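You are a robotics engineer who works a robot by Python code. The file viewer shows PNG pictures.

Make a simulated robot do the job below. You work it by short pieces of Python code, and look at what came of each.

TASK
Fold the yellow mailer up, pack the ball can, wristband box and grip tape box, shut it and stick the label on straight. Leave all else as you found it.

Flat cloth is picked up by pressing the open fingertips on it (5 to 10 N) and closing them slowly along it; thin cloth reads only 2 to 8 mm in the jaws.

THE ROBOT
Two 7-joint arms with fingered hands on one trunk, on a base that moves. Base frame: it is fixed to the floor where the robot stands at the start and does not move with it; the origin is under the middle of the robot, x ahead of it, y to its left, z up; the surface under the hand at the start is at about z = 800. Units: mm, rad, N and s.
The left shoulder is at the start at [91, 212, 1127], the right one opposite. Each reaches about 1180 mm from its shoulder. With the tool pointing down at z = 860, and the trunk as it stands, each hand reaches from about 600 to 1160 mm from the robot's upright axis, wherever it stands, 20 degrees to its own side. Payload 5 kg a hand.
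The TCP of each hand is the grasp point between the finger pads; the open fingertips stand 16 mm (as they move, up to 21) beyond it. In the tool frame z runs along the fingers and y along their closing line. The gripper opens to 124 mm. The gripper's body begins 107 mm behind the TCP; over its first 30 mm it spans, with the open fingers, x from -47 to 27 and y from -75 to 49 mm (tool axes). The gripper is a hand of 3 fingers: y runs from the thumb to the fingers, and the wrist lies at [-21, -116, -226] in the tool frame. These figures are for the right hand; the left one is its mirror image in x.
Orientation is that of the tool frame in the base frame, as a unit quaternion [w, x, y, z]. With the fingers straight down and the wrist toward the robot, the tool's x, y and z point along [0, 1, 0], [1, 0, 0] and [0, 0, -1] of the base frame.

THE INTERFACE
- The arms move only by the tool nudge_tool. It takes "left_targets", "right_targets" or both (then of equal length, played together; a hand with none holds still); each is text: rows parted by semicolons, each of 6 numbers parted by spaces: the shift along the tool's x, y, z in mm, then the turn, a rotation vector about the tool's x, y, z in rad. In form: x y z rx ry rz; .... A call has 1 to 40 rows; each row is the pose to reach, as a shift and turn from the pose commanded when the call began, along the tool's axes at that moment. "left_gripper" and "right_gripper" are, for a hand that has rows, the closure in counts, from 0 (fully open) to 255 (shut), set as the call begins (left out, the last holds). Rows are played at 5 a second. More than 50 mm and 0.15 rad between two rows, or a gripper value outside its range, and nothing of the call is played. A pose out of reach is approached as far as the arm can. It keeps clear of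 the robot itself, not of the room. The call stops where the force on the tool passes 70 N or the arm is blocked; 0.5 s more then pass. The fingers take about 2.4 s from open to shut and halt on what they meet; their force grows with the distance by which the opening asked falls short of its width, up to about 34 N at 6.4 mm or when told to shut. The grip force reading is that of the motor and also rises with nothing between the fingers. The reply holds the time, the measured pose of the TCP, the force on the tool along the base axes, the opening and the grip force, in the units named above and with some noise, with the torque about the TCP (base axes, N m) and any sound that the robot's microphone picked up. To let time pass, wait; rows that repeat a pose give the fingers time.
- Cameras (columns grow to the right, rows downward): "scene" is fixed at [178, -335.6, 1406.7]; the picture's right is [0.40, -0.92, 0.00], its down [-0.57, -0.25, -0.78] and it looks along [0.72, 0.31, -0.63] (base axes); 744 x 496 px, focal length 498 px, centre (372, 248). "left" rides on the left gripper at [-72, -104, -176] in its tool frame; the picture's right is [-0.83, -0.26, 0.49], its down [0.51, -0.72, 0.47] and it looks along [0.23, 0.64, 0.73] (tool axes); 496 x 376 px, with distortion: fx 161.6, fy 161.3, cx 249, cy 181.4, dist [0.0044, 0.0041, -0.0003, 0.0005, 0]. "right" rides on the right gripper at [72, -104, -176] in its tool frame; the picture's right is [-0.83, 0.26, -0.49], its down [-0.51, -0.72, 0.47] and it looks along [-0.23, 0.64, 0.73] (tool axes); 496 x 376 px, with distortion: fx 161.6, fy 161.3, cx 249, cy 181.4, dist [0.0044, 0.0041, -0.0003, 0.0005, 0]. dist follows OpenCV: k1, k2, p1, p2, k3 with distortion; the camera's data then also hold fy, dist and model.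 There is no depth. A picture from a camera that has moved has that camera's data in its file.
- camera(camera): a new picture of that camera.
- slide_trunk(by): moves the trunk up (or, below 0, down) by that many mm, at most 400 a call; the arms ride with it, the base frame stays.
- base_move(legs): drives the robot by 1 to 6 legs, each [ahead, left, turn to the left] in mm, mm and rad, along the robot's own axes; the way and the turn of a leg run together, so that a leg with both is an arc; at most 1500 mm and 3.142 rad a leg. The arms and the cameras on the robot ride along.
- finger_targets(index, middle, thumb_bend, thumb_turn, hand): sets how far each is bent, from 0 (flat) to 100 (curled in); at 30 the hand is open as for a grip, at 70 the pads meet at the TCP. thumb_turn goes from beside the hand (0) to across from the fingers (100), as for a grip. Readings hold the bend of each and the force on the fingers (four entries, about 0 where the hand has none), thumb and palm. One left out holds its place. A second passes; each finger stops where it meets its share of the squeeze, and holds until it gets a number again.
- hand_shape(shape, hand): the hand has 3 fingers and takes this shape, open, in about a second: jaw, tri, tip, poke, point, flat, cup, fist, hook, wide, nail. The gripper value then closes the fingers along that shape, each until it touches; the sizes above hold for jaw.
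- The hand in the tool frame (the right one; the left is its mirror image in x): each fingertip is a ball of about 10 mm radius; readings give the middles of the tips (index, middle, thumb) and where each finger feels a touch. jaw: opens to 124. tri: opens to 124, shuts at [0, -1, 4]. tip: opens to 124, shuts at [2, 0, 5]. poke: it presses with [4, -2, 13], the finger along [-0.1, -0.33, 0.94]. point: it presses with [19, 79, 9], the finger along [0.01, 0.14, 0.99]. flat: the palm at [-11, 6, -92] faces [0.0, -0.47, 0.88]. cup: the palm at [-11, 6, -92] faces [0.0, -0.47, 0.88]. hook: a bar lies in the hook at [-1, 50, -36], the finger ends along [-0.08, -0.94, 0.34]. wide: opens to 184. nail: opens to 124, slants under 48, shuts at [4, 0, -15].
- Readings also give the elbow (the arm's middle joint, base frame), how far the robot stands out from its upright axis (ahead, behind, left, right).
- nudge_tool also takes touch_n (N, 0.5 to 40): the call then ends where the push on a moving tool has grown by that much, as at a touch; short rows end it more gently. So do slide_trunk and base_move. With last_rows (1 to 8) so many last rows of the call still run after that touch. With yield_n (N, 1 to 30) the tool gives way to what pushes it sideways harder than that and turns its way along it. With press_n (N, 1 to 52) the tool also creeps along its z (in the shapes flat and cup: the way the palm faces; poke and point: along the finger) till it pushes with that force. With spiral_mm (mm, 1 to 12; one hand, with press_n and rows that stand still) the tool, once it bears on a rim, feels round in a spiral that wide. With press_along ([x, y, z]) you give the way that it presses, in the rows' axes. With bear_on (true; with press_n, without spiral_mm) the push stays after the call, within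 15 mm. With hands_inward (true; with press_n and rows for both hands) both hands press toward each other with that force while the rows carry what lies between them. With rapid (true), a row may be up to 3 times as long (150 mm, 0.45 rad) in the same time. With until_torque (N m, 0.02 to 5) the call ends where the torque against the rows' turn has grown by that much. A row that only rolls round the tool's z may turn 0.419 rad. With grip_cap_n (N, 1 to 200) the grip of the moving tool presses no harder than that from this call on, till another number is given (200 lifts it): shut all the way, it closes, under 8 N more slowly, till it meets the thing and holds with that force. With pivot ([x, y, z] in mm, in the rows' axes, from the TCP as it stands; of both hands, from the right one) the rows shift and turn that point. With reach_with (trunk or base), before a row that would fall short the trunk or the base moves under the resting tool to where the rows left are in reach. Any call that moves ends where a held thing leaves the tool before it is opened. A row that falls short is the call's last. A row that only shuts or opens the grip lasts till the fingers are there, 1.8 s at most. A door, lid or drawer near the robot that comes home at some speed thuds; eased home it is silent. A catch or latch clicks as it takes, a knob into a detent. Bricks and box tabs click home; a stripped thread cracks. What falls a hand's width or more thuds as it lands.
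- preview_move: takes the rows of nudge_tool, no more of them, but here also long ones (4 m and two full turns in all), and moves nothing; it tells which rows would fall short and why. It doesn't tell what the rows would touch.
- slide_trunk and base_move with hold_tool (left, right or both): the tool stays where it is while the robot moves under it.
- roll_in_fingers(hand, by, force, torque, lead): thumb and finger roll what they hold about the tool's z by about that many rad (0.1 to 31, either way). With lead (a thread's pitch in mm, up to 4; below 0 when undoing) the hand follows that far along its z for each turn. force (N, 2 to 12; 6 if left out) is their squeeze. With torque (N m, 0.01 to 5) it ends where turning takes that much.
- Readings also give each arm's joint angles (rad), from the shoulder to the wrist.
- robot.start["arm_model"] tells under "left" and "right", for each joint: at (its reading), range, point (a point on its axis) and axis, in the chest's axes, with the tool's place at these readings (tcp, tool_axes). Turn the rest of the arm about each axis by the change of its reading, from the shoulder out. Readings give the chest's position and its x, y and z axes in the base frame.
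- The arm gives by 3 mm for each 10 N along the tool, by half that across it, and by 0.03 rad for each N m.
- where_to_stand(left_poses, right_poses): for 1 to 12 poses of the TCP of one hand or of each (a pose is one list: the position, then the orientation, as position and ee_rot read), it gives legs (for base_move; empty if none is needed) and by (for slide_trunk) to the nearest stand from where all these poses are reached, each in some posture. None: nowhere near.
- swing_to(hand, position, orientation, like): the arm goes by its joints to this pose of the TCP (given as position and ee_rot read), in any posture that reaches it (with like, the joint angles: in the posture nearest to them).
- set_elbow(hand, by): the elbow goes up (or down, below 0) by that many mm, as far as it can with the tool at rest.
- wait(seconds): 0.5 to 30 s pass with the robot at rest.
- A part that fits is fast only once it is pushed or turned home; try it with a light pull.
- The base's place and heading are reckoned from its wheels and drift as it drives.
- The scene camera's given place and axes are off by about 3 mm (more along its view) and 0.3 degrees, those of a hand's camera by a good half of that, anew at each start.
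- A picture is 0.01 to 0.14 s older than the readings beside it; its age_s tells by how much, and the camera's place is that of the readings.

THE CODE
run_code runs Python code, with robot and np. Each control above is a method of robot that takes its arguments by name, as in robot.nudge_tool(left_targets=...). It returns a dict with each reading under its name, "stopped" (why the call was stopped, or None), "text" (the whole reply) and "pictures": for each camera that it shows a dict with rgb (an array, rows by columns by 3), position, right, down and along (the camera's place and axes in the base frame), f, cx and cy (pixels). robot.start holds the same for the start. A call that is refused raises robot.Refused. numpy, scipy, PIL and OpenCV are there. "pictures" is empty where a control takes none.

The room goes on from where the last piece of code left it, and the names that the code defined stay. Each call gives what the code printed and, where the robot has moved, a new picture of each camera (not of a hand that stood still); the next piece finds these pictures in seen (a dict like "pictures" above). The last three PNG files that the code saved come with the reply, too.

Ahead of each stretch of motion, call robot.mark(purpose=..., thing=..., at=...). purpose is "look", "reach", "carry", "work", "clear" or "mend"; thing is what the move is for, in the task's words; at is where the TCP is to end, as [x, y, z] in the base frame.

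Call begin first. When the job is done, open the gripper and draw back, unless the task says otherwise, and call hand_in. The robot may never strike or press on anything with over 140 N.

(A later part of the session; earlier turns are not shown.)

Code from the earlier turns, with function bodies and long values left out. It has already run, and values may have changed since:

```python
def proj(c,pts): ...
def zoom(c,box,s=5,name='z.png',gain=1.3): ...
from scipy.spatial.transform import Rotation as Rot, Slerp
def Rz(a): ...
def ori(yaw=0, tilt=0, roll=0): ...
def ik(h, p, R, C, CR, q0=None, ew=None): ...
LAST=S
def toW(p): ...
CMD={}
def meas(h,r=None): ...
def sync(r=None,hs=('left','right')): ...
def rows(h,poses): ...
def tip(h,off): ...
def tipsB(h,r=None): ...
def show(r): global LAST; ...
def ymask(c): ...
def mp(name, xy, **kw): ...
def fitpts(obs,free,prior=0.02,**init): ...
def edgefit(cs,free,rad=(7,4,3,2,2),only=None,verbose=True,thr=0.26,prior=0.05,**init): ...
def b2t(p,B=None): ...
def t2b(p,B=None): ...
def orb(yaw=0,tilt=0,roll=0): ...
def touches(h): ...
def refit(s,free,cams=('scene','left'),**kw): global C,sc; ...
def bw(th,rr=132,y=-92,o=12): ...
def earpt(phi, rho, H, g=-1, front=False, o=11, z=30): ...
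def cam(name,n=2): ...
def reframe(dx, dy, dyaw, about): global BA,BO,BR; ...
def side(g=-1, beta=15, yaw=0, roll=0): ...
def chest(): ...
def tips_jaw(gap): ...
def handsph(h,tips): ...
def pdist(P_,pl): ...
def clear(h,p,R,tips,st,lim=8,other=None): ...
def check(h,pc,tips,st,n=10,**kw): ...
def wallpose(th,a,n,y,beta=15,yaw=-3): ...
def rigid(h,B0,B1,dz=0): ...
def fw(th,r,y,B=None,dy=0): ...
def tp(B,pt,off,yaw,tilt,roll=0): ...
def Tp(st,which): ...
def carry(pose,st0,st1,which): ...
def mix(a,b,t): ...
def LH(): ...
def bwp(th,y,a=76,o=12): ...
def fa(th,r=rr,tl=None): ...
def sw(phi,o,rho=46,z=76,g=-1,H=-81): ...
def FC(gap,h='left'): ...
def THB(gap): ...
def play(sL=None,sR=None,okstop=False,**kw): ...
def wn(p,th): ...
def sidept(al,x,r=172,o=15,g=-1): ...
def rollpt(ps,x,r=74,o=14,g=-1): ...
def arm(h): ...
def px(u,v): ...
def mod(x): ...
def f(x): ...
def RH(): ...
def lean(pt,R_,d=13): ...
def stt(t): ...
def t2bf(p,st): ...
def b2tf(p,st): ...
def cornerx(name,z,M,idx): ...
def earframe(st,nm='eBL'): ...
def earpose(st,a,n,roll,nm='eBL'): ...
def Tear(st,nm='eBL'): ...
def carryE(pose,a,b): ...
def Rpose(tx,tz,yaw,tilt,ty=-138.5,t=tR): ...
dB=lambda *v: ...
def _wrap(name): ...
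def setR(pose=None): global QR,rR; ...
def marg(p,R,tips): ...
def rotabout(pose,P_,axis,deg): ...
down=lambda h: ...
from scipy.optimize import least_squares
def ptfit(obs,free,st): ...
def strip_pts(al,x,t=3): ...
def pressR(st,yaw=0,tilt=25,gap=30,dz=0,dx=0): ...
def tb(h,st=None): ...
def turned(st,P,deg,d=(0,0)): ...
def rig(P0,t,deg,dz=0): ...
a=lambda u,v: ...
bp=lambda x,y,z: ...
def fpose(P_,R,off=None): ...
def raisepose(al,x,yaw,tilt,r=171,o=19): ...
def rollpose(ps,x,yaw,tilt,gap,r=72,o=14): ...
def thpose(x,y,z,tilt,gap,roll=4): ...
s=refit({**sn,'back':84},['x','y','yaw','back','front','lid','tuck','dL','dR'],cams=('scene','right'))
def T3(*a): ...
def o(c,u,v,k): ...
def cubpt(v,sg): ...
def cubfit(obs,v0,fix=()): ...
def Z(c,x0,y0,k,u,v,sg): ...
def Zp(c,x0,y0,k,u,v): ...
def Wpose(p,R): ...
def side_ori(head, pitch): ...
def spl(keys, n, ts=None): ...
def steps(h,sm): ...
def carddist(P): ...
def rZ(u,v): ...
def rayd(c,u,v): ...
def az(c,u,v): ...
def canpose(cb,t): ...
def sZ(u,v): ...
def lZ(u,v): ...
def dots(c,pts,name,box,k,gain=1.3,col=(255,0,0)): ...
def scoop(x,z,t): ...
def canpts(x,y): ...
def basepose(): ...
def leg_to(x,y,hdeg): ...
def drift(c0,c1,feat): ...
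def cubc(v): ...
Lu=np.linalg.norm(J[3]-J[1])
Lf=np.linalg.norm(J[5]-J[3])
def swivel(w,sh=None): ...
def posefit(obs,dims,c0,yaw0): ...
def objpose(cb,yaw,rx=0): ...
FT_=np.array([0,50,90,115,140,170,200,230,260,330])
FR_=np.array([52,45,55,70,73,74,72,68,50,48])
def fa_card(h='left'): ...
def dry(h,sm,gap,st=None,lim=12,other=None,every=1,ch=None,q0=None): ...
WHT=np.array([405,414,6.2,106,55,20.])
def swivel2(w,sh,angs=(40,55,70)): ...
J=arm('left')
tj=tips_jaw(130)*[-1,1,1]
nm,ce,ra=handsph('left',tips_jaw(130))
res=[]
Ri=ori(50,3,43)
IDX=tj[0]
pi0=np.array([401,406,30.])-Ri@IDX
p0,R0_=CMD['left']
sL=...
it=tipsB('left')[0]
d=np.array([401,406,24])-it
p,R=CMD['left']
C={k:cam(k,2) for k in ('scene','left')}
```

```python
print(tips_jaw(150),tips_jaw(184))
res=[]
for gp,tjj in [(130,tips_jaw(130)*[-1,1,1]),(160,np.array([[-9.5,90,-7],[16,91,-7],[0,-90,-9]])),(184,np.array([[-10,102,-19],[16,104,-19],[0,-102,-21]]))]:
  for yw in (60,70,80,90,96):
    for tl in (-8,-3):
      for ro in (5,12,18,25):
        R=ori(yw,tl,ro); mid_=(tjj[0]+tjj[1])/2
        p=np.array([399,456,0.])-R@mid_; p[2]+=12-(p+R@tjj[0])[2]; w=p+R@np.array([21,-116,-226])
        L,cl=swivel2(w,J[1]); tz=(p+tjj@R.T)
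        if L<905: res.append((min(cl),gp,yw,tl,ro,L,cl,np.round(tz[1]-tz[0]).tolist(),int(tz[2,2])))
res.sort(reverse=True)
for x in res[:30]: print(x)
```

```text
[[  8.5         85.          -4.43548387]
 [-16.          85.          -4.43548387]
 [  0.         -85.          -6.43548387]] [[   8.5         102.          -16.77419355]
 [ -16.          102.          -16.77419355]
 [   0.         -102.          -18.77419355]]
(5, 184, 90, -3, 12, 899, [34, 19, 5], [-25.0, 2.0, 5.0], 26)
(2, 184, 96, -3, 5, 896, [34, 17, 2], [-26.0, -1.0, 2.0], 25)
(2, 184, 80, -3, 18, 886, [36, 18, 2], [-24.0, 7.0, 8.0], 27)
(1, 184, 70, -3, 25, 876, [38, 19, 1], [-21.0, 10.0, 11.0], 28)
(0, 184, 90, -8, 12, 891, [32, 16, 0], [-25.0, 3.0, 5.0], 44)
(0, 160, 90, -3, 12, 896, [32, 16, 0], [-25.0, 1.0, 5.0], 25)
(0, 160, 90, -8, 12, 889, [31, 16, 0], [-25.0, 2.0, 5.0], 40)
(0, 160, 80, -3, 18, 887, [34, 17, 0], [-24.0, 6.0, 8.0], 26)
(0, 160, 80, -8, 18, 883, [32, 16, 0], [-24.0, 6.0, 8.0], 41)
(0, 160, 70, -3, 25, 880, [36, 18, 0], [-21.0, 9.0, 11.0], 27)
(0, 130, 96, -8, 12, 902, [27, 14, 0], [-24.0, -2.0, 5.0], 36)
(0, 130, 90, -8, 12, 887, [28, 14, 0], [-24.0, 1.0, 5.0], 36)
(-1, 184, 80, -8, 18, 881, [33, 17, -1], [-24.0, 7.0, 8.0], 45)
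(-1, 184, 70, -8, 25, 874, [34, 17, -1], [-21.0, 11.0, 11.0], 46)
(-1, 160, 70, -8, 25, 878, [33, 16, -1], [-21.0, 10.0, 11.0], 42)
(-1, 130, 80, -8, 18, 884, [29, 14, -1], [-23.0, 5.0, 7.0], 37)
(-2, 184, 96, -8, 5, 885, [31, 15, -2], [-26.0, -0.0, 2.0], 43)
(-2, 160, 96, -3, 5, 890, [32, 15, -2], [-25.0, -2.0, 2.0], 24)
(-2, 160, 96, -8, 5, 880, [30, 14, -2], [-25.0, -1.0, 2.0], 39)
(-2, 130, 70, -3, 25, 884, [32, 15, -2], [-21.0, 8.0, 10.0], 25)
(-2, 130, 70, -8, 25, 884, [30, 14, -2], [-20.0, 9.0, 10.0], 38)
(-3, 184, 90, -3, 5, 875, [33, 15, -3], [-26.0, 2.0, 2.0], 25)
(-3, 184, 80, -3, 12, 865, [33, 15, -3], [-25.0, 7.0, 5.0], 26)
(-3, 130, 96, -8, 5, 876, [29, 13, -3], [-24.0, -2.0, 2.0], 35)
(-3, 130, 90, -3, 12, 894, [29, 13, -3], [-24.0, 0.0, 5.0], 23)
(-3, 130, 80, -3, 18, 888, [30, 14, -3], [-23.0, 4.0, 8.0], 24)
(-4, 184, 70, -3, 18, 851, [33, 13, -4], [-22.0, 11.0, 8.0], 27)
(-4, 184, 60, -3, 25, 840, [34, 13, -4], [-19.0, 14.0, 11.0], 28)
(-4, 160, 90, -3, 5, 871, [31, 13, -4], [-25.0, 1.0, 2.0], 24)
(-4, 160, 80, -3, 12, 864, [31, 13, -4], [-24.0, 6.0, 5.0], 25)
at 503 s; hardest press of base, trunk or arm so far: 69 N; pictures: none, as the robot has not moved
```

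```python
for d_ in [(400,260),(400,240),(400,220),(385,230)]:
    R=ori(6.2,0,5); w=np.array([*d_,19])+R@np.array([21,-116,-226]); print(d_,swivel2(w,J[1]))
tjj=np.array([[-9.5,90,-7],[16,91,-7],[0,-90,-9]]); mid_=(tjj[0]+tjj[1])/2
Rk=ori(92,-3,11); pk=np.array([401,457,0.])-Rk@mid_; pk[2]+=12-(pk+Rk@tjj[0])[2]
print(pk,swivel2(pk+Rk@np.array([21,-116,-226]),J[1]),swivel2(pk+[0,0,30]+Rk@np.array([21,-116,-226]),J[1]))
sync(LAST); p0,R0_=CMD['left']
Rs_=Slerp([0,1],Rot.from_matrix([R0_,Rk]))
sL=spl([(p0,R0_),(p0+[3,2,22],Rs_(0.1).as_matrix()),((p0+pk)/2+[0,0,30],Rs_(0.55).as_matrix()),(pk+[0,0,30],Rk)],8,ts=[0,1,4,8]); print(steps('left',sL))
for p,R in sL: print(np.round(p+tjj@R.T).tolist(),swivel2(p+R@np.array([21,-116,-226]),J[1]))
print(robot.preview_move(left_targets=rows('left',sL+[(pk,Rk)]))['text'])
```

```text
(400, 260) (764, [48, 28, 11])
(400, 240) (769, [61, 40, 23])
(400, 220) (775, [75, 54, 33])
(385, 230) (758, [72, 51, 33])
[406.02125481 366.3519702   11.65846401] (901, [31, 16, 1]) (893, [49, 34, 17])
(np.float64(22.3), 0.137)
[[406.0, 401.0, 58.0], [390.0, 412.0, 74.0], [297.0, 258.0, 52.0]] (878, [99, 80, 62])
[[405.0, 412.0, 59.0], [387.0, 422.0, 73.0], [313.0, 257.0, 52.0]] (881, [91, 72, 55])
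[[408.0, 423.0, 59.0], [388.0, 431.0, 72.0], [333.0, 259.0, 53.0]] (886, [82, 64, 47])
[[410.0, 433.0, 58.0], [388.0, 439.0, 69.0], [352.0, 262.0, 54.0]] (889, [74, 56, 40])
[[411.0, 440.0, 56.0], [388.0, 445.0, 65.0], [368.0, 265.0, 55.0]] (892, [68, 50, 34])
[[413.0, 446.0, 52.0], [389.0, 450.0, 60.0], [383.0, 269.0, 55.0]] (893, [62, 44, 28])
[[413.0, 452.0, 48.0], [389.0, 454.0, 54.0], [397.0, 273.0, 55.0]] (894, [55, 39, 22])
[[414.0, 457.0, 42.0], [388.0, 457.0, 47.0], [411.0, 277.0, 55.0]] (893, [49, 34, 17])
every row is in reach
left fingertips at the last pose, as now bent (base frame): [[1270.0, 51.0, 800.0], [1248.0, 59.0, 803.0], [1206.0, -85.0, 813.0]]
at 503 s; hardest press of base, trunk or arm so far: 69 N; pictures: scene
```

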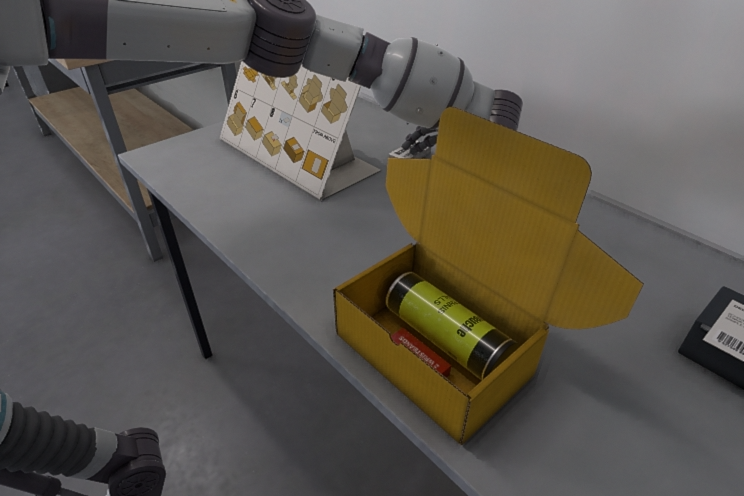

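```python
def pred(h,sm,q0=None):
    Cc,CRc=chest(); q=np.array(LAST[h+'_joint angles']) if q0 is None else q0
    for p,R in sm:
        q,e,JJ=ik(h,p,R,Cc,CRc,q); u=JJ[4]-JJ[5]; u/=np.linalg.norm(u)
        print(np.round(p),np.round(q,2),np.round(JJ[3]),int((carddist(JJ[5]+FT_[:,None]*u)-FR_).min()))
print(LAST['left_joint angles'])
pred('left',sL+[(pk,Rk)])
```

```text
[1.778, 0.318, -1.89, 0.75, 1.021, -1.901, 1.417]
[344. 335.  52.] [ 1.8   0.35 -1.86  0.78  1.04 -1.93  1.49] [ 47. 410. 383.] 54
[352. 339.  51.] [ 1.8   0.36 -1.82  0.76  1.06 -1.92  1.59] [ 47. 416. 383.] 45
[363. 344.  51.] [ 1.8   0.37 -1.78  0.72  1.09 -1.91  1.68] [ 47. 420. 383.] 36
[374. 350.  51.] [ 1.79  0.38 -1.74  0.69  1.11 -1.89  1.77] [ 47. 426. 383.] 28
[382. 354.  50.] [ 1.79  0.39 -1.72  0.67  1.12 -1.87  1.84] [ 47. 431. 383.] 21
[391. 358.  48.] [ 1.79  0.41 -1.69  0.66  1.14 -1.84  1.92] [ 47. 437. 382.] 14
[399. 362.  45.] [ 1.78  0.42 -1.66  0.66  1.15 -1.82  2.  ] [ 46. 444. 381.] 7
[406. 366.  42.] [ 1.77  0.44 -1.63  0.66  1.16 -1.79  2.08] [ 46. 452. 380.] 0
[406. 366.  12.] [ 1.74  0.41 -1.64  0.59  1.16 -1.75  2.06] [ 43. 437. 364.] -11
at 503 s; hardest press of base, trunk or arm so far: 69 N; pictures: none, as the robot has not moved
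```

```python
robot.mark(purpose='mend',thing='grip tape box',at=toW(pk).tolist())
sLs=sL
r=play([(p+[0,0,3],R) for p,R in sLs[:4]],None,left_gripper=30,okstop=True); print(fa_card())
r=robot.set_elbow(hand='left',by=90); show(r); print(fa_card(),LAST['left_fingertips'])
pred('left',sLs[4:]+[(pk,Rk)])
```

```text
t=504.0 stop=None
 left: B[372.7 349.1  50.6] F[-0.6 -0.8  0.4] gap 161.0 g 0.1 elb[ 46. 432. 380.] ff[0.0, 0.0, 0.0, 0.1, 0.0, 0.1] tips[[410, 432, 58], [387, 439, 67], [350, 260, 56]]
 right: B[-231.5 -459.8  222.5] F[ 0.3 -0.3  0.1] gap 30.9 g 0.1 elb[-763. -369.  658.] ff[0.0, 0.0, 0.1, 0.0, 0.0, 0.0] tips[[-206, -458, 230], [-212, -482, 231], [-252, -453, 205]]
  off by left [-1.  -0.5 -3. ]
(24, array([ 48., 430., 379.]), array([413., 209., 259.]))
t=505.8 stop=None
 left: B[373.  348.7  51. ] F[-1.1  0.3  0.1] gap 161.0 g 0.0 elb[ 55. 377. 458.] ff[0.0, 0.0, 0.0, 0.0, 0.1, 0.0] tips[[410, 431, 59], [388, 439, 68], [350, 260, 56]]
 right: B[-231.3 -460.6  221.8] F[-0.   0.3  0.6] gap 30.9 g 0.2 elb[-766. -371.  656.] ff[0.0, 0.0, 0.0, 0.0, 0.0, 0.1] tips[[-206, -458, 230], [-212, -483, 231], [-252, -454, 205]]
(78, array([ 55., 376., 461.]), array([413., 209., 259.])) [[-9.5, 89.9, -9.5], [15.8, 91.0, -7.9], [0.4, -91.4, -8.8]]
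[382. 354.  50.] [ 2.02  0.27 -2.54  0.69  1.87 -1.6   1.87] [ 56. 383. 461.] 72
[391. 358.  48.] [ 2.02  0.29 -2.52  0.68  1.89 -1.58  1.94] [ 57. 391. 460.] 65
[399. 362.  45.] [ 2.02  0.31 -2.51  0.67  1.91 -1.56  2.02] [ 57. 400. 459.] 58
[406. 366.  42.] [ 2.02  0.33 -2.5   0.68  1.93 -1.53  2.09] [ 58. 409. 460.] 51
[406. 366.  12.] [ 1.96  0.31 -2.49  0.61  1.94 -1.51  2.08] [ 56. 399. 433.] 33
at 506 s; hardest press of base, trunk or arm so far: 69 N; pictures: scene, left
```

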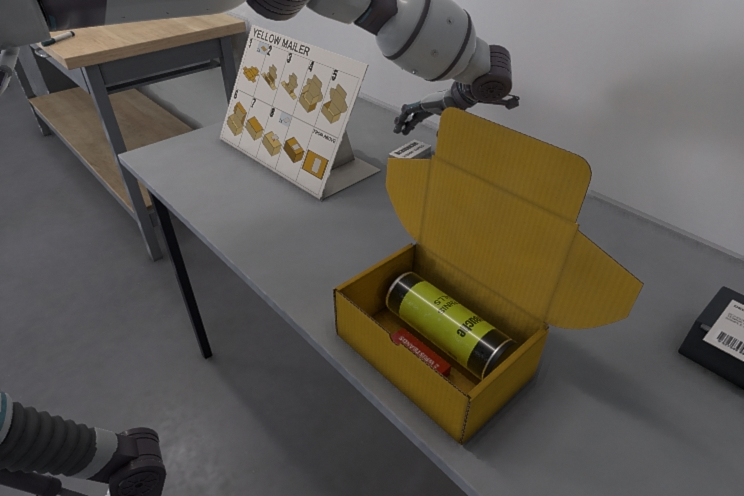

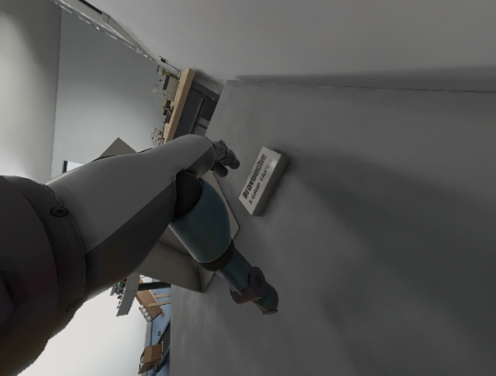

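```python
sL=spl([CMD['left'],(sLs[5][0]+[0,2,0],sLs[5][1]),(pk+[1,2,24],Rk)],4,ts=[0,2,4]); print(steps('left',sL))
r=play(sL,None); print(fa_card(),np.round(tipsB('left'),1))
C={k:cam(k,2) for k in ('left',)}
dots(C['left'],cubc(WHT),'z1.png',(170,100,330,240),7,gain=1.3,col=(255,0,0))
```

```text
(np.float64(11.2), 0.103)
t=507.1 stop=None
 left: B[407.1 366.   32.5] F[-0.2 -0.4  0.3] gap 161.0 g 0.2 elb[ 54. 430. 433.] ff[0.0, 0.0, 0.0, 0.0, 0.0, 0.1] tips[[415, 457, 34], [390, 457, 37], [411, 276, 47]]
 right: B[-231.1 -460.2  222.2] F[ 0.2 -0.1 -0.1] gap 30.9 g 0.1 elb[-768. -369.  656.] ff[0.0, 0.1, 0.1, 0.0, 0.1, 0.1] tips[[-205, -458, 230], [-211, -483, 231], [-252, -454, 205]]
  off by left [ 0.  -2.3 -3.2]
(28, array([ 56., 430., 431.]), array([433., 267., 265.])) [[415.5 456.5  33.9]
 [390.3 457.1  37.1]
 [411.1 275.5  47.4]]
at 507 s; hardest press of base, trunk or arm so far: 69 N; pictures: scene, left, z1.png
```

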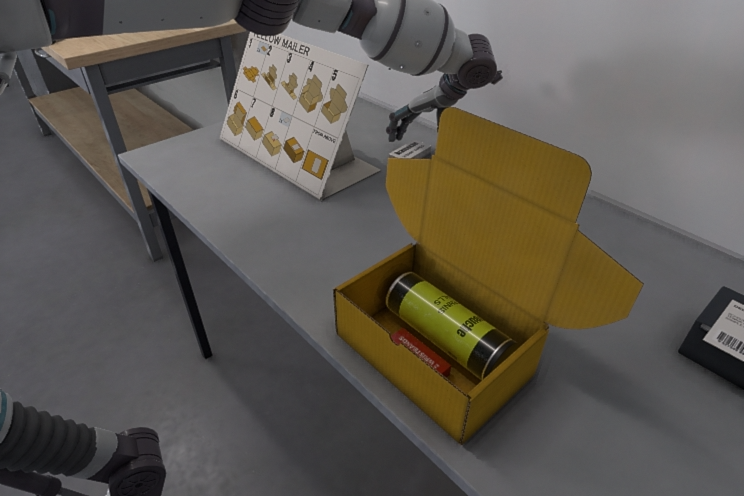

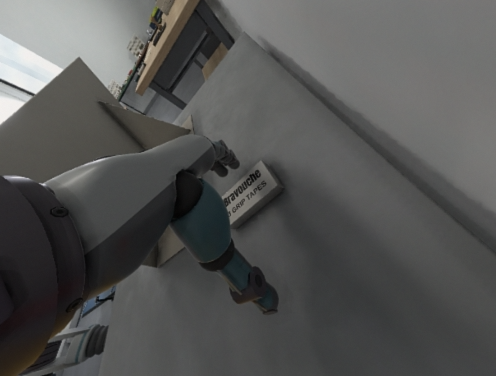

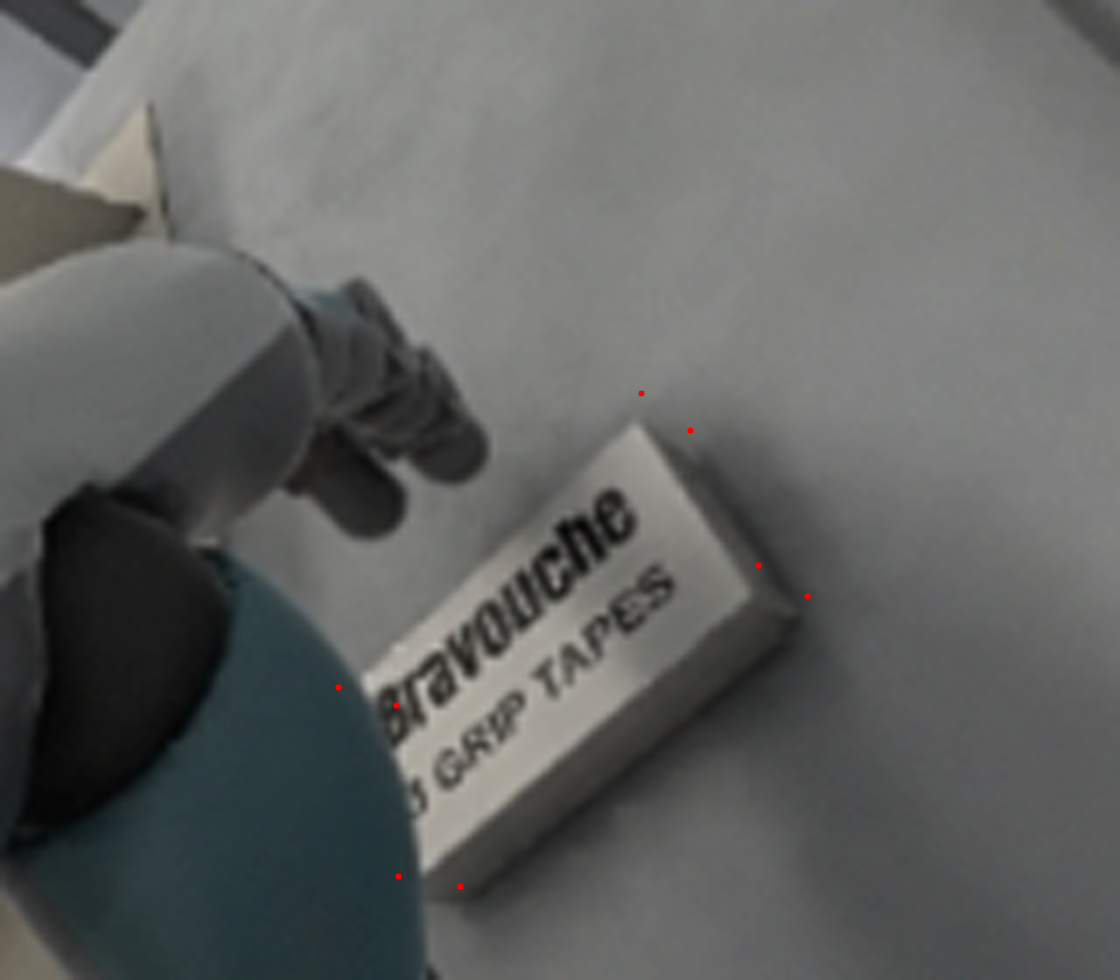

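```python
p,R=CMD['left']
ys=[-5,-10,-20,-36,-58,-84,-112,-140,-165,-186,-200]
sL=[(p+np.array([0 if y>-20 else (y+20)*0.06,y,-12 if i==0 else -19]),R) for i,y in enumerate(ys)]
robot.mark(purpose='work',thing='grip tape box',at=toW(sL[-1][0]).tolist())
r=play(sL,None,okstop=True); print(fa_card(),np.round(tipsB('left'),1),touches('left'))
C={k:cam(k,2) for k in ('left',)}
zoom(C['left'],(170,100,330,240),s=7,name='z1.png',gain=1.4)
```

```text
left hand would fall short: row 8, 9, 10, 11 (row 8: the arm is stretched; short by 10.0 mm and 0.0 rad; the last pose is in reach with the trunk moved by -50.0 mm; with reach_with the robot looks for a place from which the rows are in reach)
left fingertips at the last pose, as now bent (base frame): [[1188.0, -112.0, 818.0], [1166.0, -102.0, 821.0], [1111.0, -276.0, 831.0]]
Traceback (most recent call last):
  File "code339", line 6, in <module>
    r=play(sL,None,okstop=True); print(fa_card(),np.round(tipsB('left'),1),touches('left'))
  File "code98", line 12, in play
    if 'every row is in reach' not in pv['text']: print(pv['text']);raise Halt('not in reach')
                                                                    ^^^^^^^^^^^^^^^^^^^^^^^^^^
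Halt: not in reach
at 507 s; hardest press of base, trunk or arm so far: 69 N; pictures: scene
```

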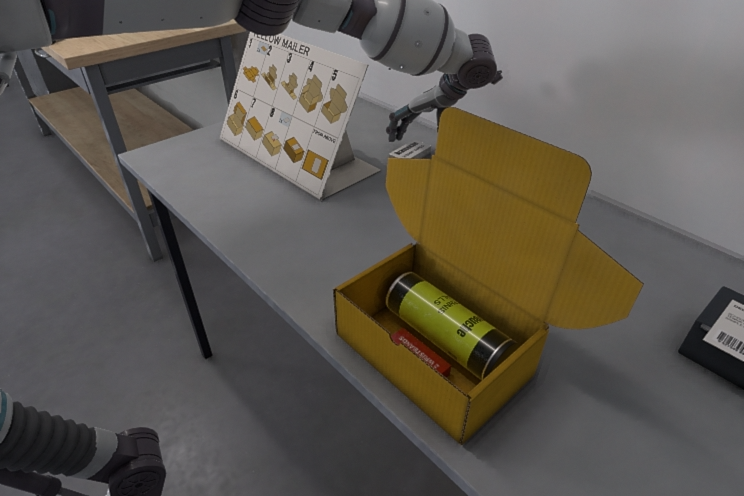

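```python
fm=p+R@mid_; sL=[]; pos=fm.copy(); prev=0
for i,y in enumerate(ys):
    a=18*max(0,-y-20)/180
    hd_=np.radians(-91-a*1.15); pos=pos+(prev-y)*np.array([np.cos(hd_),np.sin(hd_),0]); prev=y
    Rn=Rz(np.radians(-a))@R
    sL.append((pos+[0,0,-12 if i==0 else -19]-Rn@mid_,Rn))
print([round(np.linalg.norm(pp+RR@np.array([21,-116,-226])-J[1])) for pp,RR in sL],pos)
Rt=ori(-16,0,5); print(swivel2(np.array([pos[0]-10,pos[1]-34,19])+Rt@np.array([21,-116,-226]),J[1]))
robot.mark(purpose='work',thing='grip tape box',at=toW(sL[-1][0]).tolist())
r=play(sL,None,okstop=True); print(fa_card(),np.round(tipsB('left'),1),touches('left'))
C={k:cam(k,2) for k in ('left',)}
zoom(C['left'],(170,100,330,240),s=7,name='z1.png',gain=1.4)
```

```text
[899, 902, 903, 901, 897, 892, 886, 880, 874, 868, 864] [362.26569485 264.34445585  38.40331262]
(721, [51, 35, 24])
t=509.8 stop=None
 left: B[336.9 174.3  15.4] F[ 1.1  0.7 -0.4] gap 161.0 g 0.1 elb[ 51. 361. 436.] ff[0.1, 0.1, 0.0, 0.0, 0.0, 0.0] tips[[372, 259, 17], [349, 266, 20], [313, 87, 30]]
 right: B[-231.2 -460.3  222. ] F[ 0.1 -0.9  0.1] gap 30.9 g 0.0 elb[-768. -369.  656.] ff[0.0, 0.0, 0.0, 0.1, 0.0, 0.1] tips[[-205, -458, 230], [-211, -483, 231], [-252, -454, 205]]
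  off by left [-2.1 -2.3 -1.3]
(135, array([ 53., 361., 435.]), array([331.,  72., 247.])) [[372.1 259.2  17.1]
 [349.  266.1  20.4]
 [312.9  86.9  30. ]] []
at 510 s; hardest press of base, trunk or arm so far: 69 N; pictures: scene, left, z1.png
```

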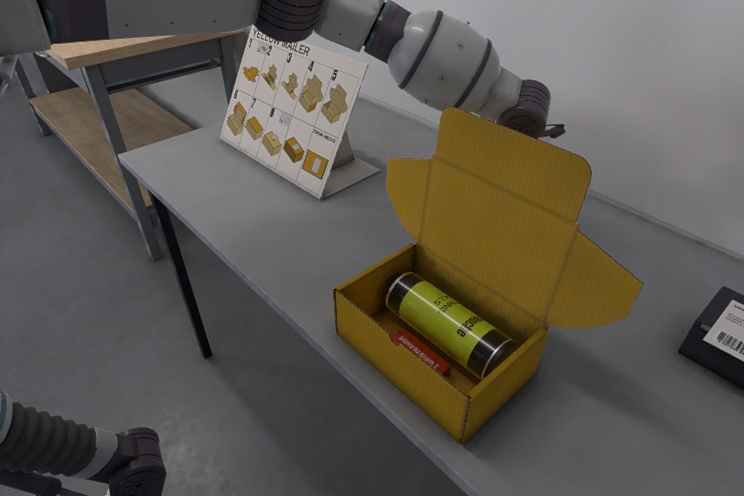

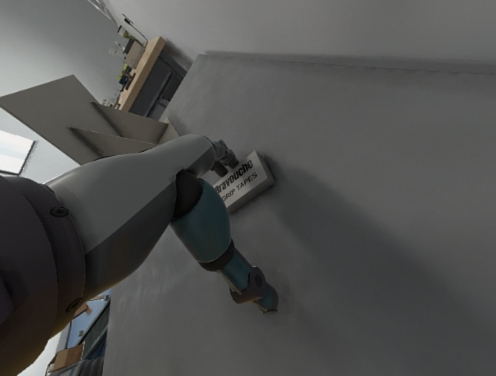

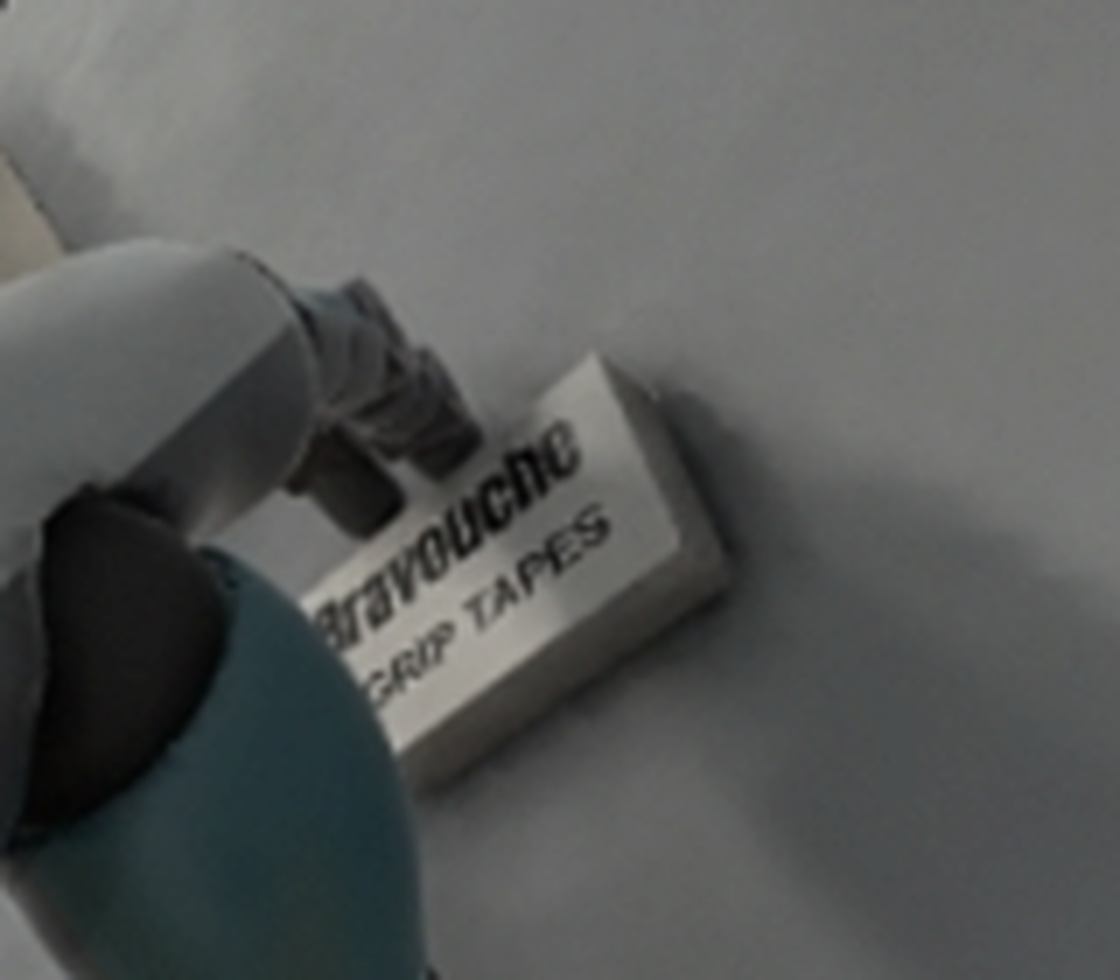

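```python
c=C['left']
obl=[Z(c,170,100,7,595,351,(1,1,1)),Z(c,170,100,7,680,546,(1,-1,1)),Z(c,170,100,7,732,580,(1,-1,0)),Z(c,170,100,7,420,800,(-1,-1,0))]
v,e=cubfit(obl,[350,228,-18,106,55,20],fix=(3,4,5)); print(np.round(v,1),e)
v2,e=cubfit(obl[:3],[350,228,-18,106,55,20],fix=(3,4,5)); print(np.round(v2,1),e)
WHT=(v+v2)/2
Rw=ori(WHT[2],0,5); pw=np.array([WHT[0],WHT[1],0])-Rw@np.array([2,0,5.]); pw[2]=19
p0,R0_=CMD['left']; Rs_=Slerp([0,1],Rot.from_matrix([R0_,Rw]))
sL=spl([(p0,R0_),(p0+[1,6,22],Rs_(0.05).as_matrix()),((p0+pw)/2+[0,8,38],Rs_(0.5).as_matrix()),(pw+[0,0,26],Rw)],14,ts=[0,1.2,7,14]); print(steps('left',sL))
pred('left',sL[1::2]+[(pw,Rw)])
```

```text
[352.2 231.5 -20.5 106.   55.   20. ] [ 1.3 -1.6  0.9 -0.7  1.4 -0.6 -6.3  2.3]
[349.6 231.1 -19.2 106.   55.   20. ] [-0.3 -0.3 -0.2  0.1  0.4  0.1]
(np.float64(20.7), 0.127)
[341. 187.  43.] [ 2.02  0.31 -2.16  1.06  1.47 -1.54  2.12] [ 58. 393. 469.] 134
[342. 197.  51.] [ 2.07  0.38 -2.19  1.22  1.36 -1.42  2.01] [ 59. 429. 492.] 125
[344. 207.  55.] [ 2.11  0.46 -2.22  1.35  1.25 -1.29  1.89] [ 56. 464. 508.] 113
[345. 214.  56.] [ 2.14  0.52 -2.25  1.44  1.14 -1.15  1.76] [ 52. 495. 518.] 98
[347. 220.  55.] [ 2.16  0.58 -2.27  1.5   1.04 -1.    1.63] [ 46. 524. 523.] 81
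[348. 225.  51.] [ 2.17  0.63 -2.3   1.54  0.97 -0.83  1.47] [ 39. 550. 524.] 63
[350. 229.  45.] [ 2.18  0.67 -2.33  1.54  0.94 -0.65  1.29] [ 34. 569. 524.] 42
[350. 229.  19.] [ 2.13  0.66 -2.32  1.52  0.9  -0.63  1.32] [ 37. 563. 507.] 28
at 510 s; hardest press of base, trunk or arm so far: 69 N; pictures: none, as the robot has not moved
```

```python
WHT=v2
Rw=ori(WHT[2],0,5); pw=np.array([WHT[0],WHT[1],0])-Rw@np.array([2,0,5.]); pw[2]=19
Rs_=Slerp([0,1],Rot.from_matrix([R0_,Rw]))
sL=spl([(p0,R0_),(p0+[1,6,22],Rs_(0.05).as_matrix()),((p0+pw)/2+[0,8,38],Rs_(0.5).as_matrix()),(pw+[0,0,24],Rw)],14,ts=[0,1.2,7,14]); print(steps('left',sL))
robot.mark(purpose='reach',thing='grip tape box',at=toW(pw).tolist())
r=play(sL,None,left_gripper=74); print(fa_card(),np.round(tipsB('left'),1))
C={k:cam(k,2) for k in ('left',)}
dots(C['left'],cubc(WHT),'z1.png',(160,120,340,310),6,gain=1.4,col=(255,0,0))
```

```text
(np.float64(20.7), 0.126)
t=513.1 stop=None
 left: B[348.3 228.4  41.9] F[-0.5 -0.1 -0.1] gap 130.7 g 0.0 elb[ 28. 593. 485.] ff[0.0, 0.0, 0.0, 0.0, 0.0, 0.0] tips[[416, 195, 39], [424, 219, 40], [278, 253, 42]]
 right: B[-231.  -460.3  222.2] F[ 0.3 -0.1 -0.1] gap 30.9 g 0.1 elb[-766. -367.  655.] ff[0.0, 0.1, 0.0, 0.0, 0.0, 0.0] tips[[-205, -458, 230], [-211, -483, 231], [-252, -454, 205]]
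(32, array([ 29., 592., 486.]), array([242., 270., 269.])) [[415.9 195.4  39.3]
 [424.2 218.7  40.4]
 [278.3 253.4  42. ]]
at 513 s; hardest press of base, trunk or arm so far: 69 N; pictures: scene, left, z1.png
```

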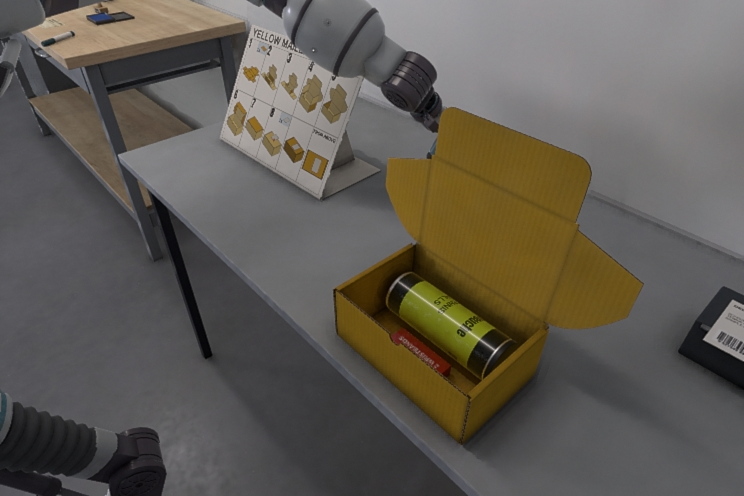

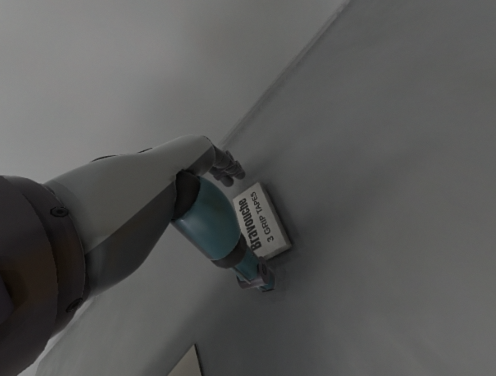

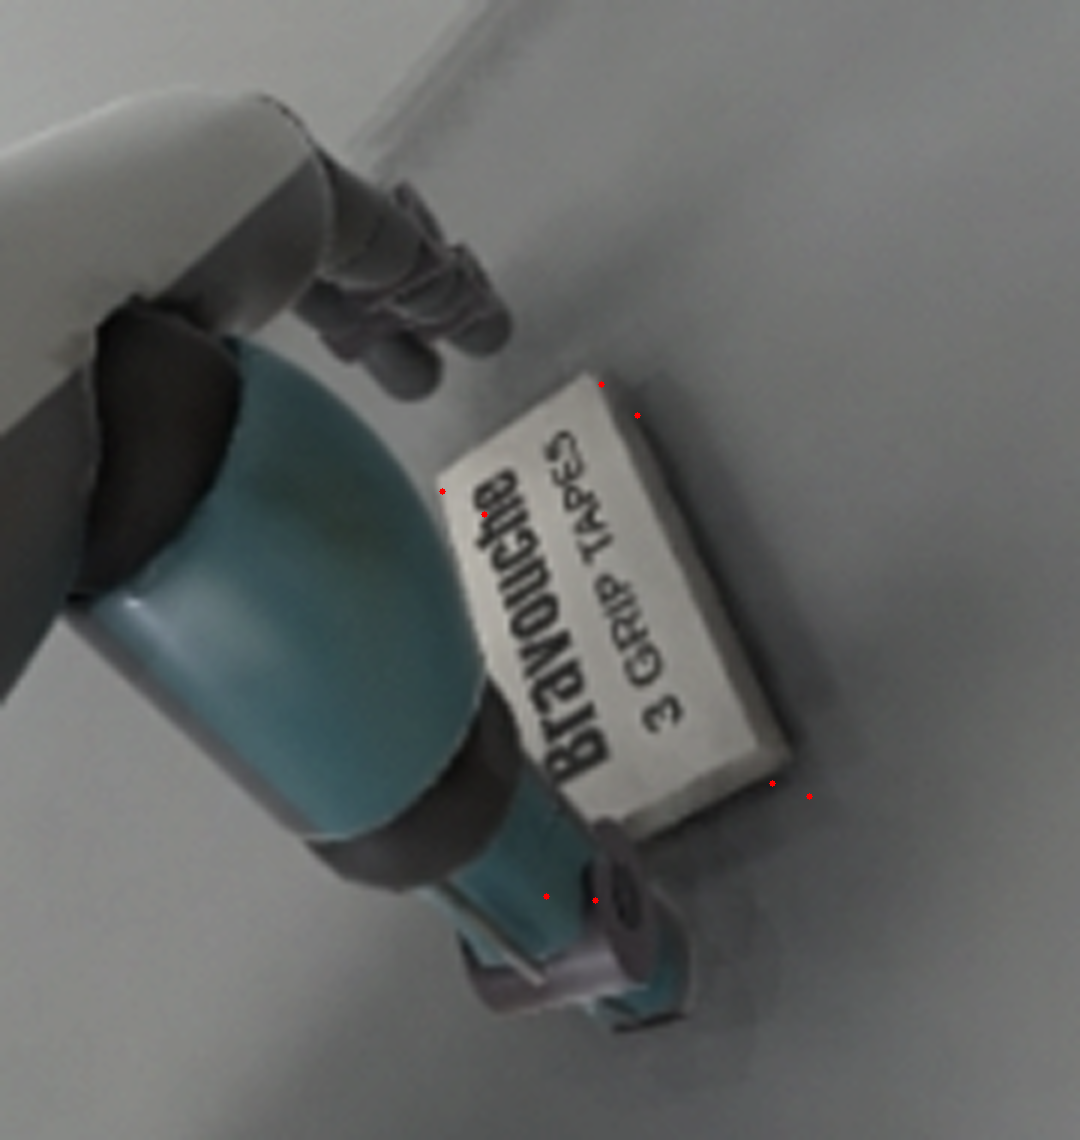

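```python
c=C['left']
obl=[Z(c,160,120,6,588,372,(1,-1,1)),Z(c,160,120,6,436,474,(1,1,1)),Z(c,160,120,6,758,750,(-1,-1,1)),Z(c,160,120,6,793,762,(-1,-1,0))]
v,e=cubfit(obl,WHT,fix=(3,4,5)); print(np.round(v,1),e)
cen=(v[:2]+WHT[:2])/2; yw=(v[2]*2+WHT[2])/3
Rw=ori(yw,0,5); pw=np.array([*cen,0])-Rw@np.array([2,-1.5,5.]); pw[2]=18.5
err=meas('left')[0]-CMD['left'][0]; tg=pw-err; print(pw,err)
p,R=CMD['left']
pred('left',[(tg,Rw)])
r=play([(tg+[0,0,8],Rw),(tg,Rw)],None,okstop=True); print(fa_card())
r=play([(tg,Rw)]*2,None,left_gripper=255,grip_cap_n=14)
print(touches('left'),fa_card())
```

```text
[356.2 229.6 -18.6 106.   55.   20. ] [ 0.2 -0.6 -0.3  0.4 -0.2 -0.1  0.2  0.3]
[353.51263587 227.5887345   18.5       ] [-0.44886705 -0.45747019 -1.1       ]
[354. 228.  20.] [ 2.04  0.71 -2.15  1.51  0.88 -0.72  1.23] [ 32. 583. 472.] 21
t=513.8 stop=None
 left: B[353.  226.1  19.1] F[ 0.6  0.9 -0.5] gap 130.7 g 0.1 elb[ 32. 584. 473.] ff[0.0, 0.0, 0.0, 0.1, 0.1, 0.0] tips[[421, 194, 16], [429, 217, 17], [283, 250, 19]]
 right: B[-230.2 -460.2  222.4] F[ 0.1 -0.4  0. ] gap 30.9 g 0.1 elb[-767. -367.  657.] ff[0.0, 0.0, 0.0, 0.1, 0.0, 0.0] tips[[-204, -458, 230], [-210, -483, 231], [-251, -454, 205]]
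(20, array([ 31., 584., 470.]), array([246., 268., 246.]))
t=515.5 stop=None
 left: B[353.1 227.1  19.6] F[0.8 0.1 0. ] gap 110.4 g 12.0 elb[ 32. 586. 467.] ff[0.1, 1.2, 0.0, 0.1, 1.2, 0.0] tips[[414, 198, 14], [410, 224, 16], [288, 249, 16]]
 right: B[-230.6 -460.   222.6] F[-0.2 -0.1 -0.7] gap 30.9 g 0.1 elb[-767. -367.  657.] ff[0.0, 0.1, 0.0, 0.0, 0.0, 0.0] tips[[-205, -458, 230], [-211, -482, 232], [-251, -454, 206]]
   left_mean force [0.01, 0.19, -0.06]
   left_touch [None, [15.2, 47.4, 4.9], [-0.9, -58.3, -1.3]]
   right_mean force [0.06, 0.07, -0.1]
[None, [403.0, 226.0, 16.0], [298.0, 245.0, 21.0]] (19, array([ 30., 585., 470.]), array([245., 269., 245.]))
at 516 s; hardest press of base, trunk or arm so far: 69 N; pictures: scene, left
```

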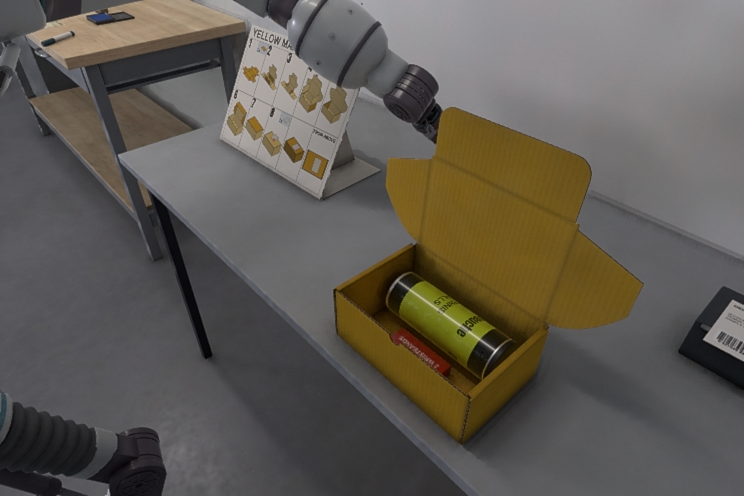

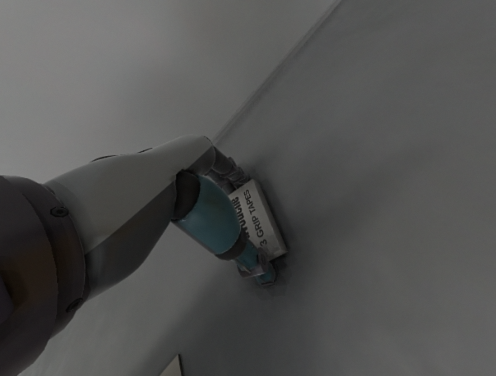

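```python
robot.mark(purpose='carry',thing='grip tape box',at=toW(bp(-34,0,45)).tolist())
p,R=CMD['left']
r=play([(p+[0,0,1],R),(p+[0,0,1.5],R),(p+[0,0,2],R)],None,okstop=True)
print(touches('left'),LAST['left_fingertips'])
```

```text
t=516.3 stop=None
 left: B[354.  227.2  20.1] F[ 0.1  0.4 -1.1] gap 110.4 g 14.2 elb[ 30. 583. 468.] ff[2.6, 7.1, 0.0, 0.0, 9.7, 0.0] tips[[409, 201, 13], [414, 224, 16], [294, 248, 15]]
 right: B[-230.7 -460.   222.6] F[-0.5  0.6  0.3] gap 30.9 g 0.1 elb[-767. -367.  657.] ff[0.1, 0.0, 0.1, 0.0, 0.1, 0.0] tips[[-205, -458, 230], [-211, -482, 232], [-251, -454, 206]]
   left_touch [[-9.0, 51.1, -1.5], [15.6, 49.4, 4.6], [-1.5, -53.7, -1.3]]
[[399.0, 202.0, 21.0], [406.0, 226.0, 17.0], [303.0, 243.0, 21.0]] [[-7.8, 60.3, 6.9], [16.2, 57.4, 5.3], [0.0, -63.2, 5.0]]
at 516 s; hardest press of base, trunk or arm so far: 69 N; pictures: scene
```

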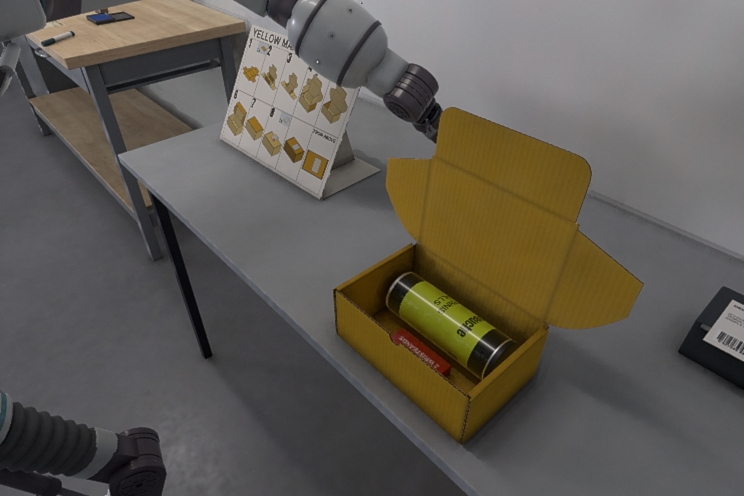

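```python
p,R=CMD['left']
r=play([(p+[0,0,6],R),(p+[-1,-2,18],R),(p+[-4,-6,36],R)],None,okstop=True)
print(touches('left'))
C={k:cam(k,2) for k in ('left',)}
zoom(C['left'],(160,120,340,310),s=6,name='z1.png',gain=1.5)
```

```text
t=517.3 stop=None
 left: B[350.1 223.   58.2] F[ 0.2  0.8 -0.8] gap 110.5 g 14.2 elb[ 27. 589. 492.] ff[2.7, 7.3, 0.1, 0.0, 9.8, 0.1] tips[[405, 196, 51], [410, 220, 54], [290, 244, 53]]
 right: B[-231.2 -459.6  221.9] F[0.5 0.2 0.6] gap 30.9 g 0.1 elb[-765. -371.  656.] ff[0.1, 0.0, 0.0, 0.0, 0.0, 0.0] tips[[-206, -457, 230], [-211, -482, 231], [-252, -453, 205]]
   left_touch [[-9.0, 51.2, -0.7], [16.2, 49.6, 5.5], [-1.2, -54.3, -1.3]]
[[396.0, 198.0, 58.0], [402.0, 222.0, 54.0], [298.0, 240.0, 59.0]]
at 517 s; hardest press of base, trunk or arm so far: 69 N; pictures: scene, left, z1.png
```

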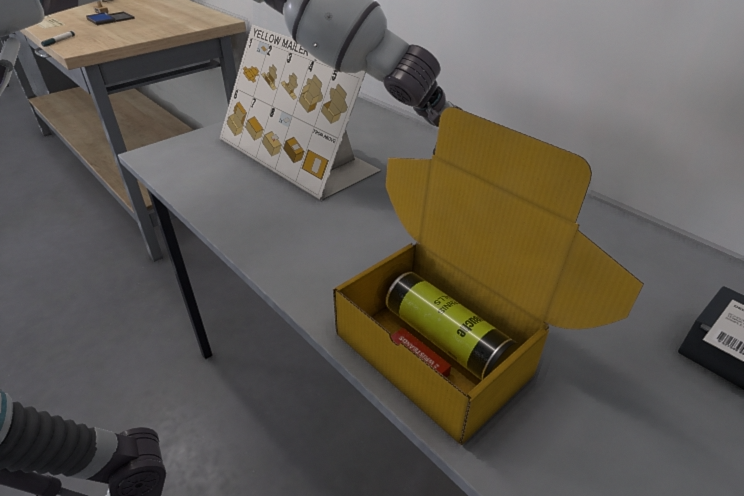

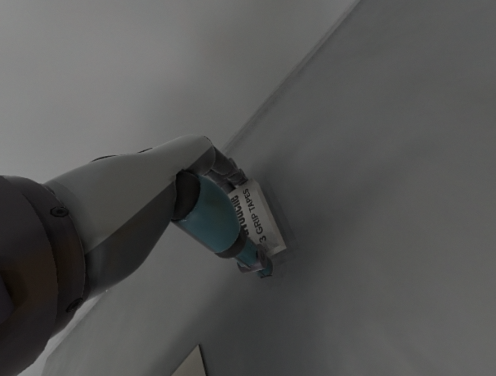

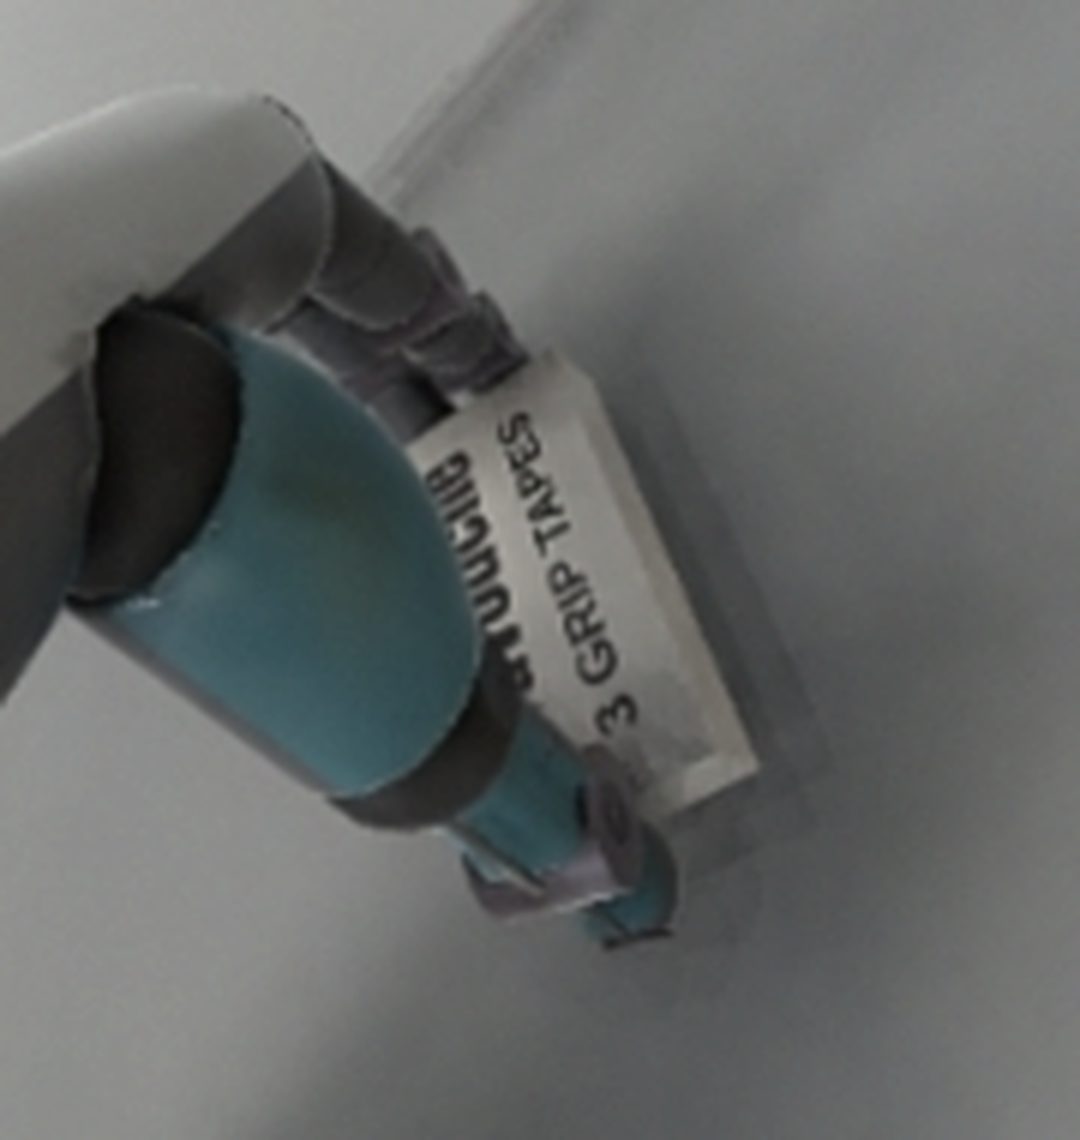

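```python
c=C['left']
ob=[Z(c,160,120,6,551,347,(1,-1,1)),Z(c,160,120,6,595,380,(1,-1,0)),Z(c,160,120,6,762,768,(-1,-1,0)),Z(c,160,120,6,716,750,(-1,-1,1))]
def f(v):
    out=[np.array(proj(c,v[:3]+Rz(np.radians(v[3]))@np.array([sg[0]*53,sg[1]*27.5,(sg[2]-.5)*20]))).ravel()-np.array([u,vv]) for c,u,vv,sg in ob]
    return np.concatenate(out+[[(v[2]-47.5)*0.5]])
rr=least_squares(f,[350,223,48,-19]); v=rr.x; print(np.round(v,1),np.round(rr.fun,1))
pm,Rm=meas('left')
ob_c=Rm.T@(v[:3]-pm); ob_R=Rm.T@Rz(np.radians(v[3])); print(ob_c)
ob_c[1]=-2
ph,Rh=objpose((-34,0,140),-90); print(ph,np.round(Rh,2))
p0,R0_=CMD['left']
keys=[(p0,R0_),(np.array([300,215,140.]),ori(-17,0,8)),(np.array([200,222,225.]),ori(-13,0,12)),(np.array([62,225,270.]),ori(-7,0,15)),(np.array([-30,95,250.]),ori(-22,0,13)),(np.array([-55,-20,195.]),ori(-64,0,8)),(ph,Rh)]
sL=spl(keys,None); print(len(sL),steps('left',sL))
print([ (i,c_) for i,(p,R) in enumerate(sL) for c_ in clear('left',p,R,tips_jaw(110),s,lim=18)])
if steps('left',sL)[0]>49.5: sL=spl(keys,len(sL)+2)
r=play(sL,None)
pm,Rm=meas('left'); cb=pm+Rm@ob_c; print(np.round(t2bf(cb,s),1))
```

```text
[353.  226.2  45.8 -18.1] [-0.2 -0.7 -0.7 -0.5 -0.   0.2  0.4  0.5 -0.9]
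[ 2.98084691  1.73295771 12.69722073]
[-66.98662965 -59.10089247 152.43384321] [[ 1.   -0.03  0.08]
 [-0.03 -1.   -0.  ]
 [ 0.08  0.   -1.  ]]
24 (np.float64(49.4), 0.115)
[]
t=522.6 stop=None
 left: B[-67.7 -57.1 158.8] F[-0.4 -0.1  0.3] gap 111.4 g 14.8 elb[ 39. 434. 599.] ff[2.3, 6.5, 0.1, 0.1, 8.6, 0.1] tips[[-77, -117, 152], [-54, -114, 155], [-65, 7, 154]]
 right: B[-230.9 -459.7  221.8] F[ 0.4 -0.4  0.6] gap 30.9 g 0.1 elb[-764. -369.  654.] ff[0.0, 0.1, 0.0, 0.0, 0.0, 0.0] tips[[-205, -457, 230], [-211, -482, 231], [-252, -453, 205]]
   left_touch [[-8.6, 49.6, 0.1], [14.9, 49.8, 4.9], [-1.6, -54.2, 0.1]]
  off by left [-0.7  2.   6.4]
[-34.8   1.8 146.3]
at 523 s; hardest press of base, trunk or arm so far: 69 N; pictures: scene, left
```

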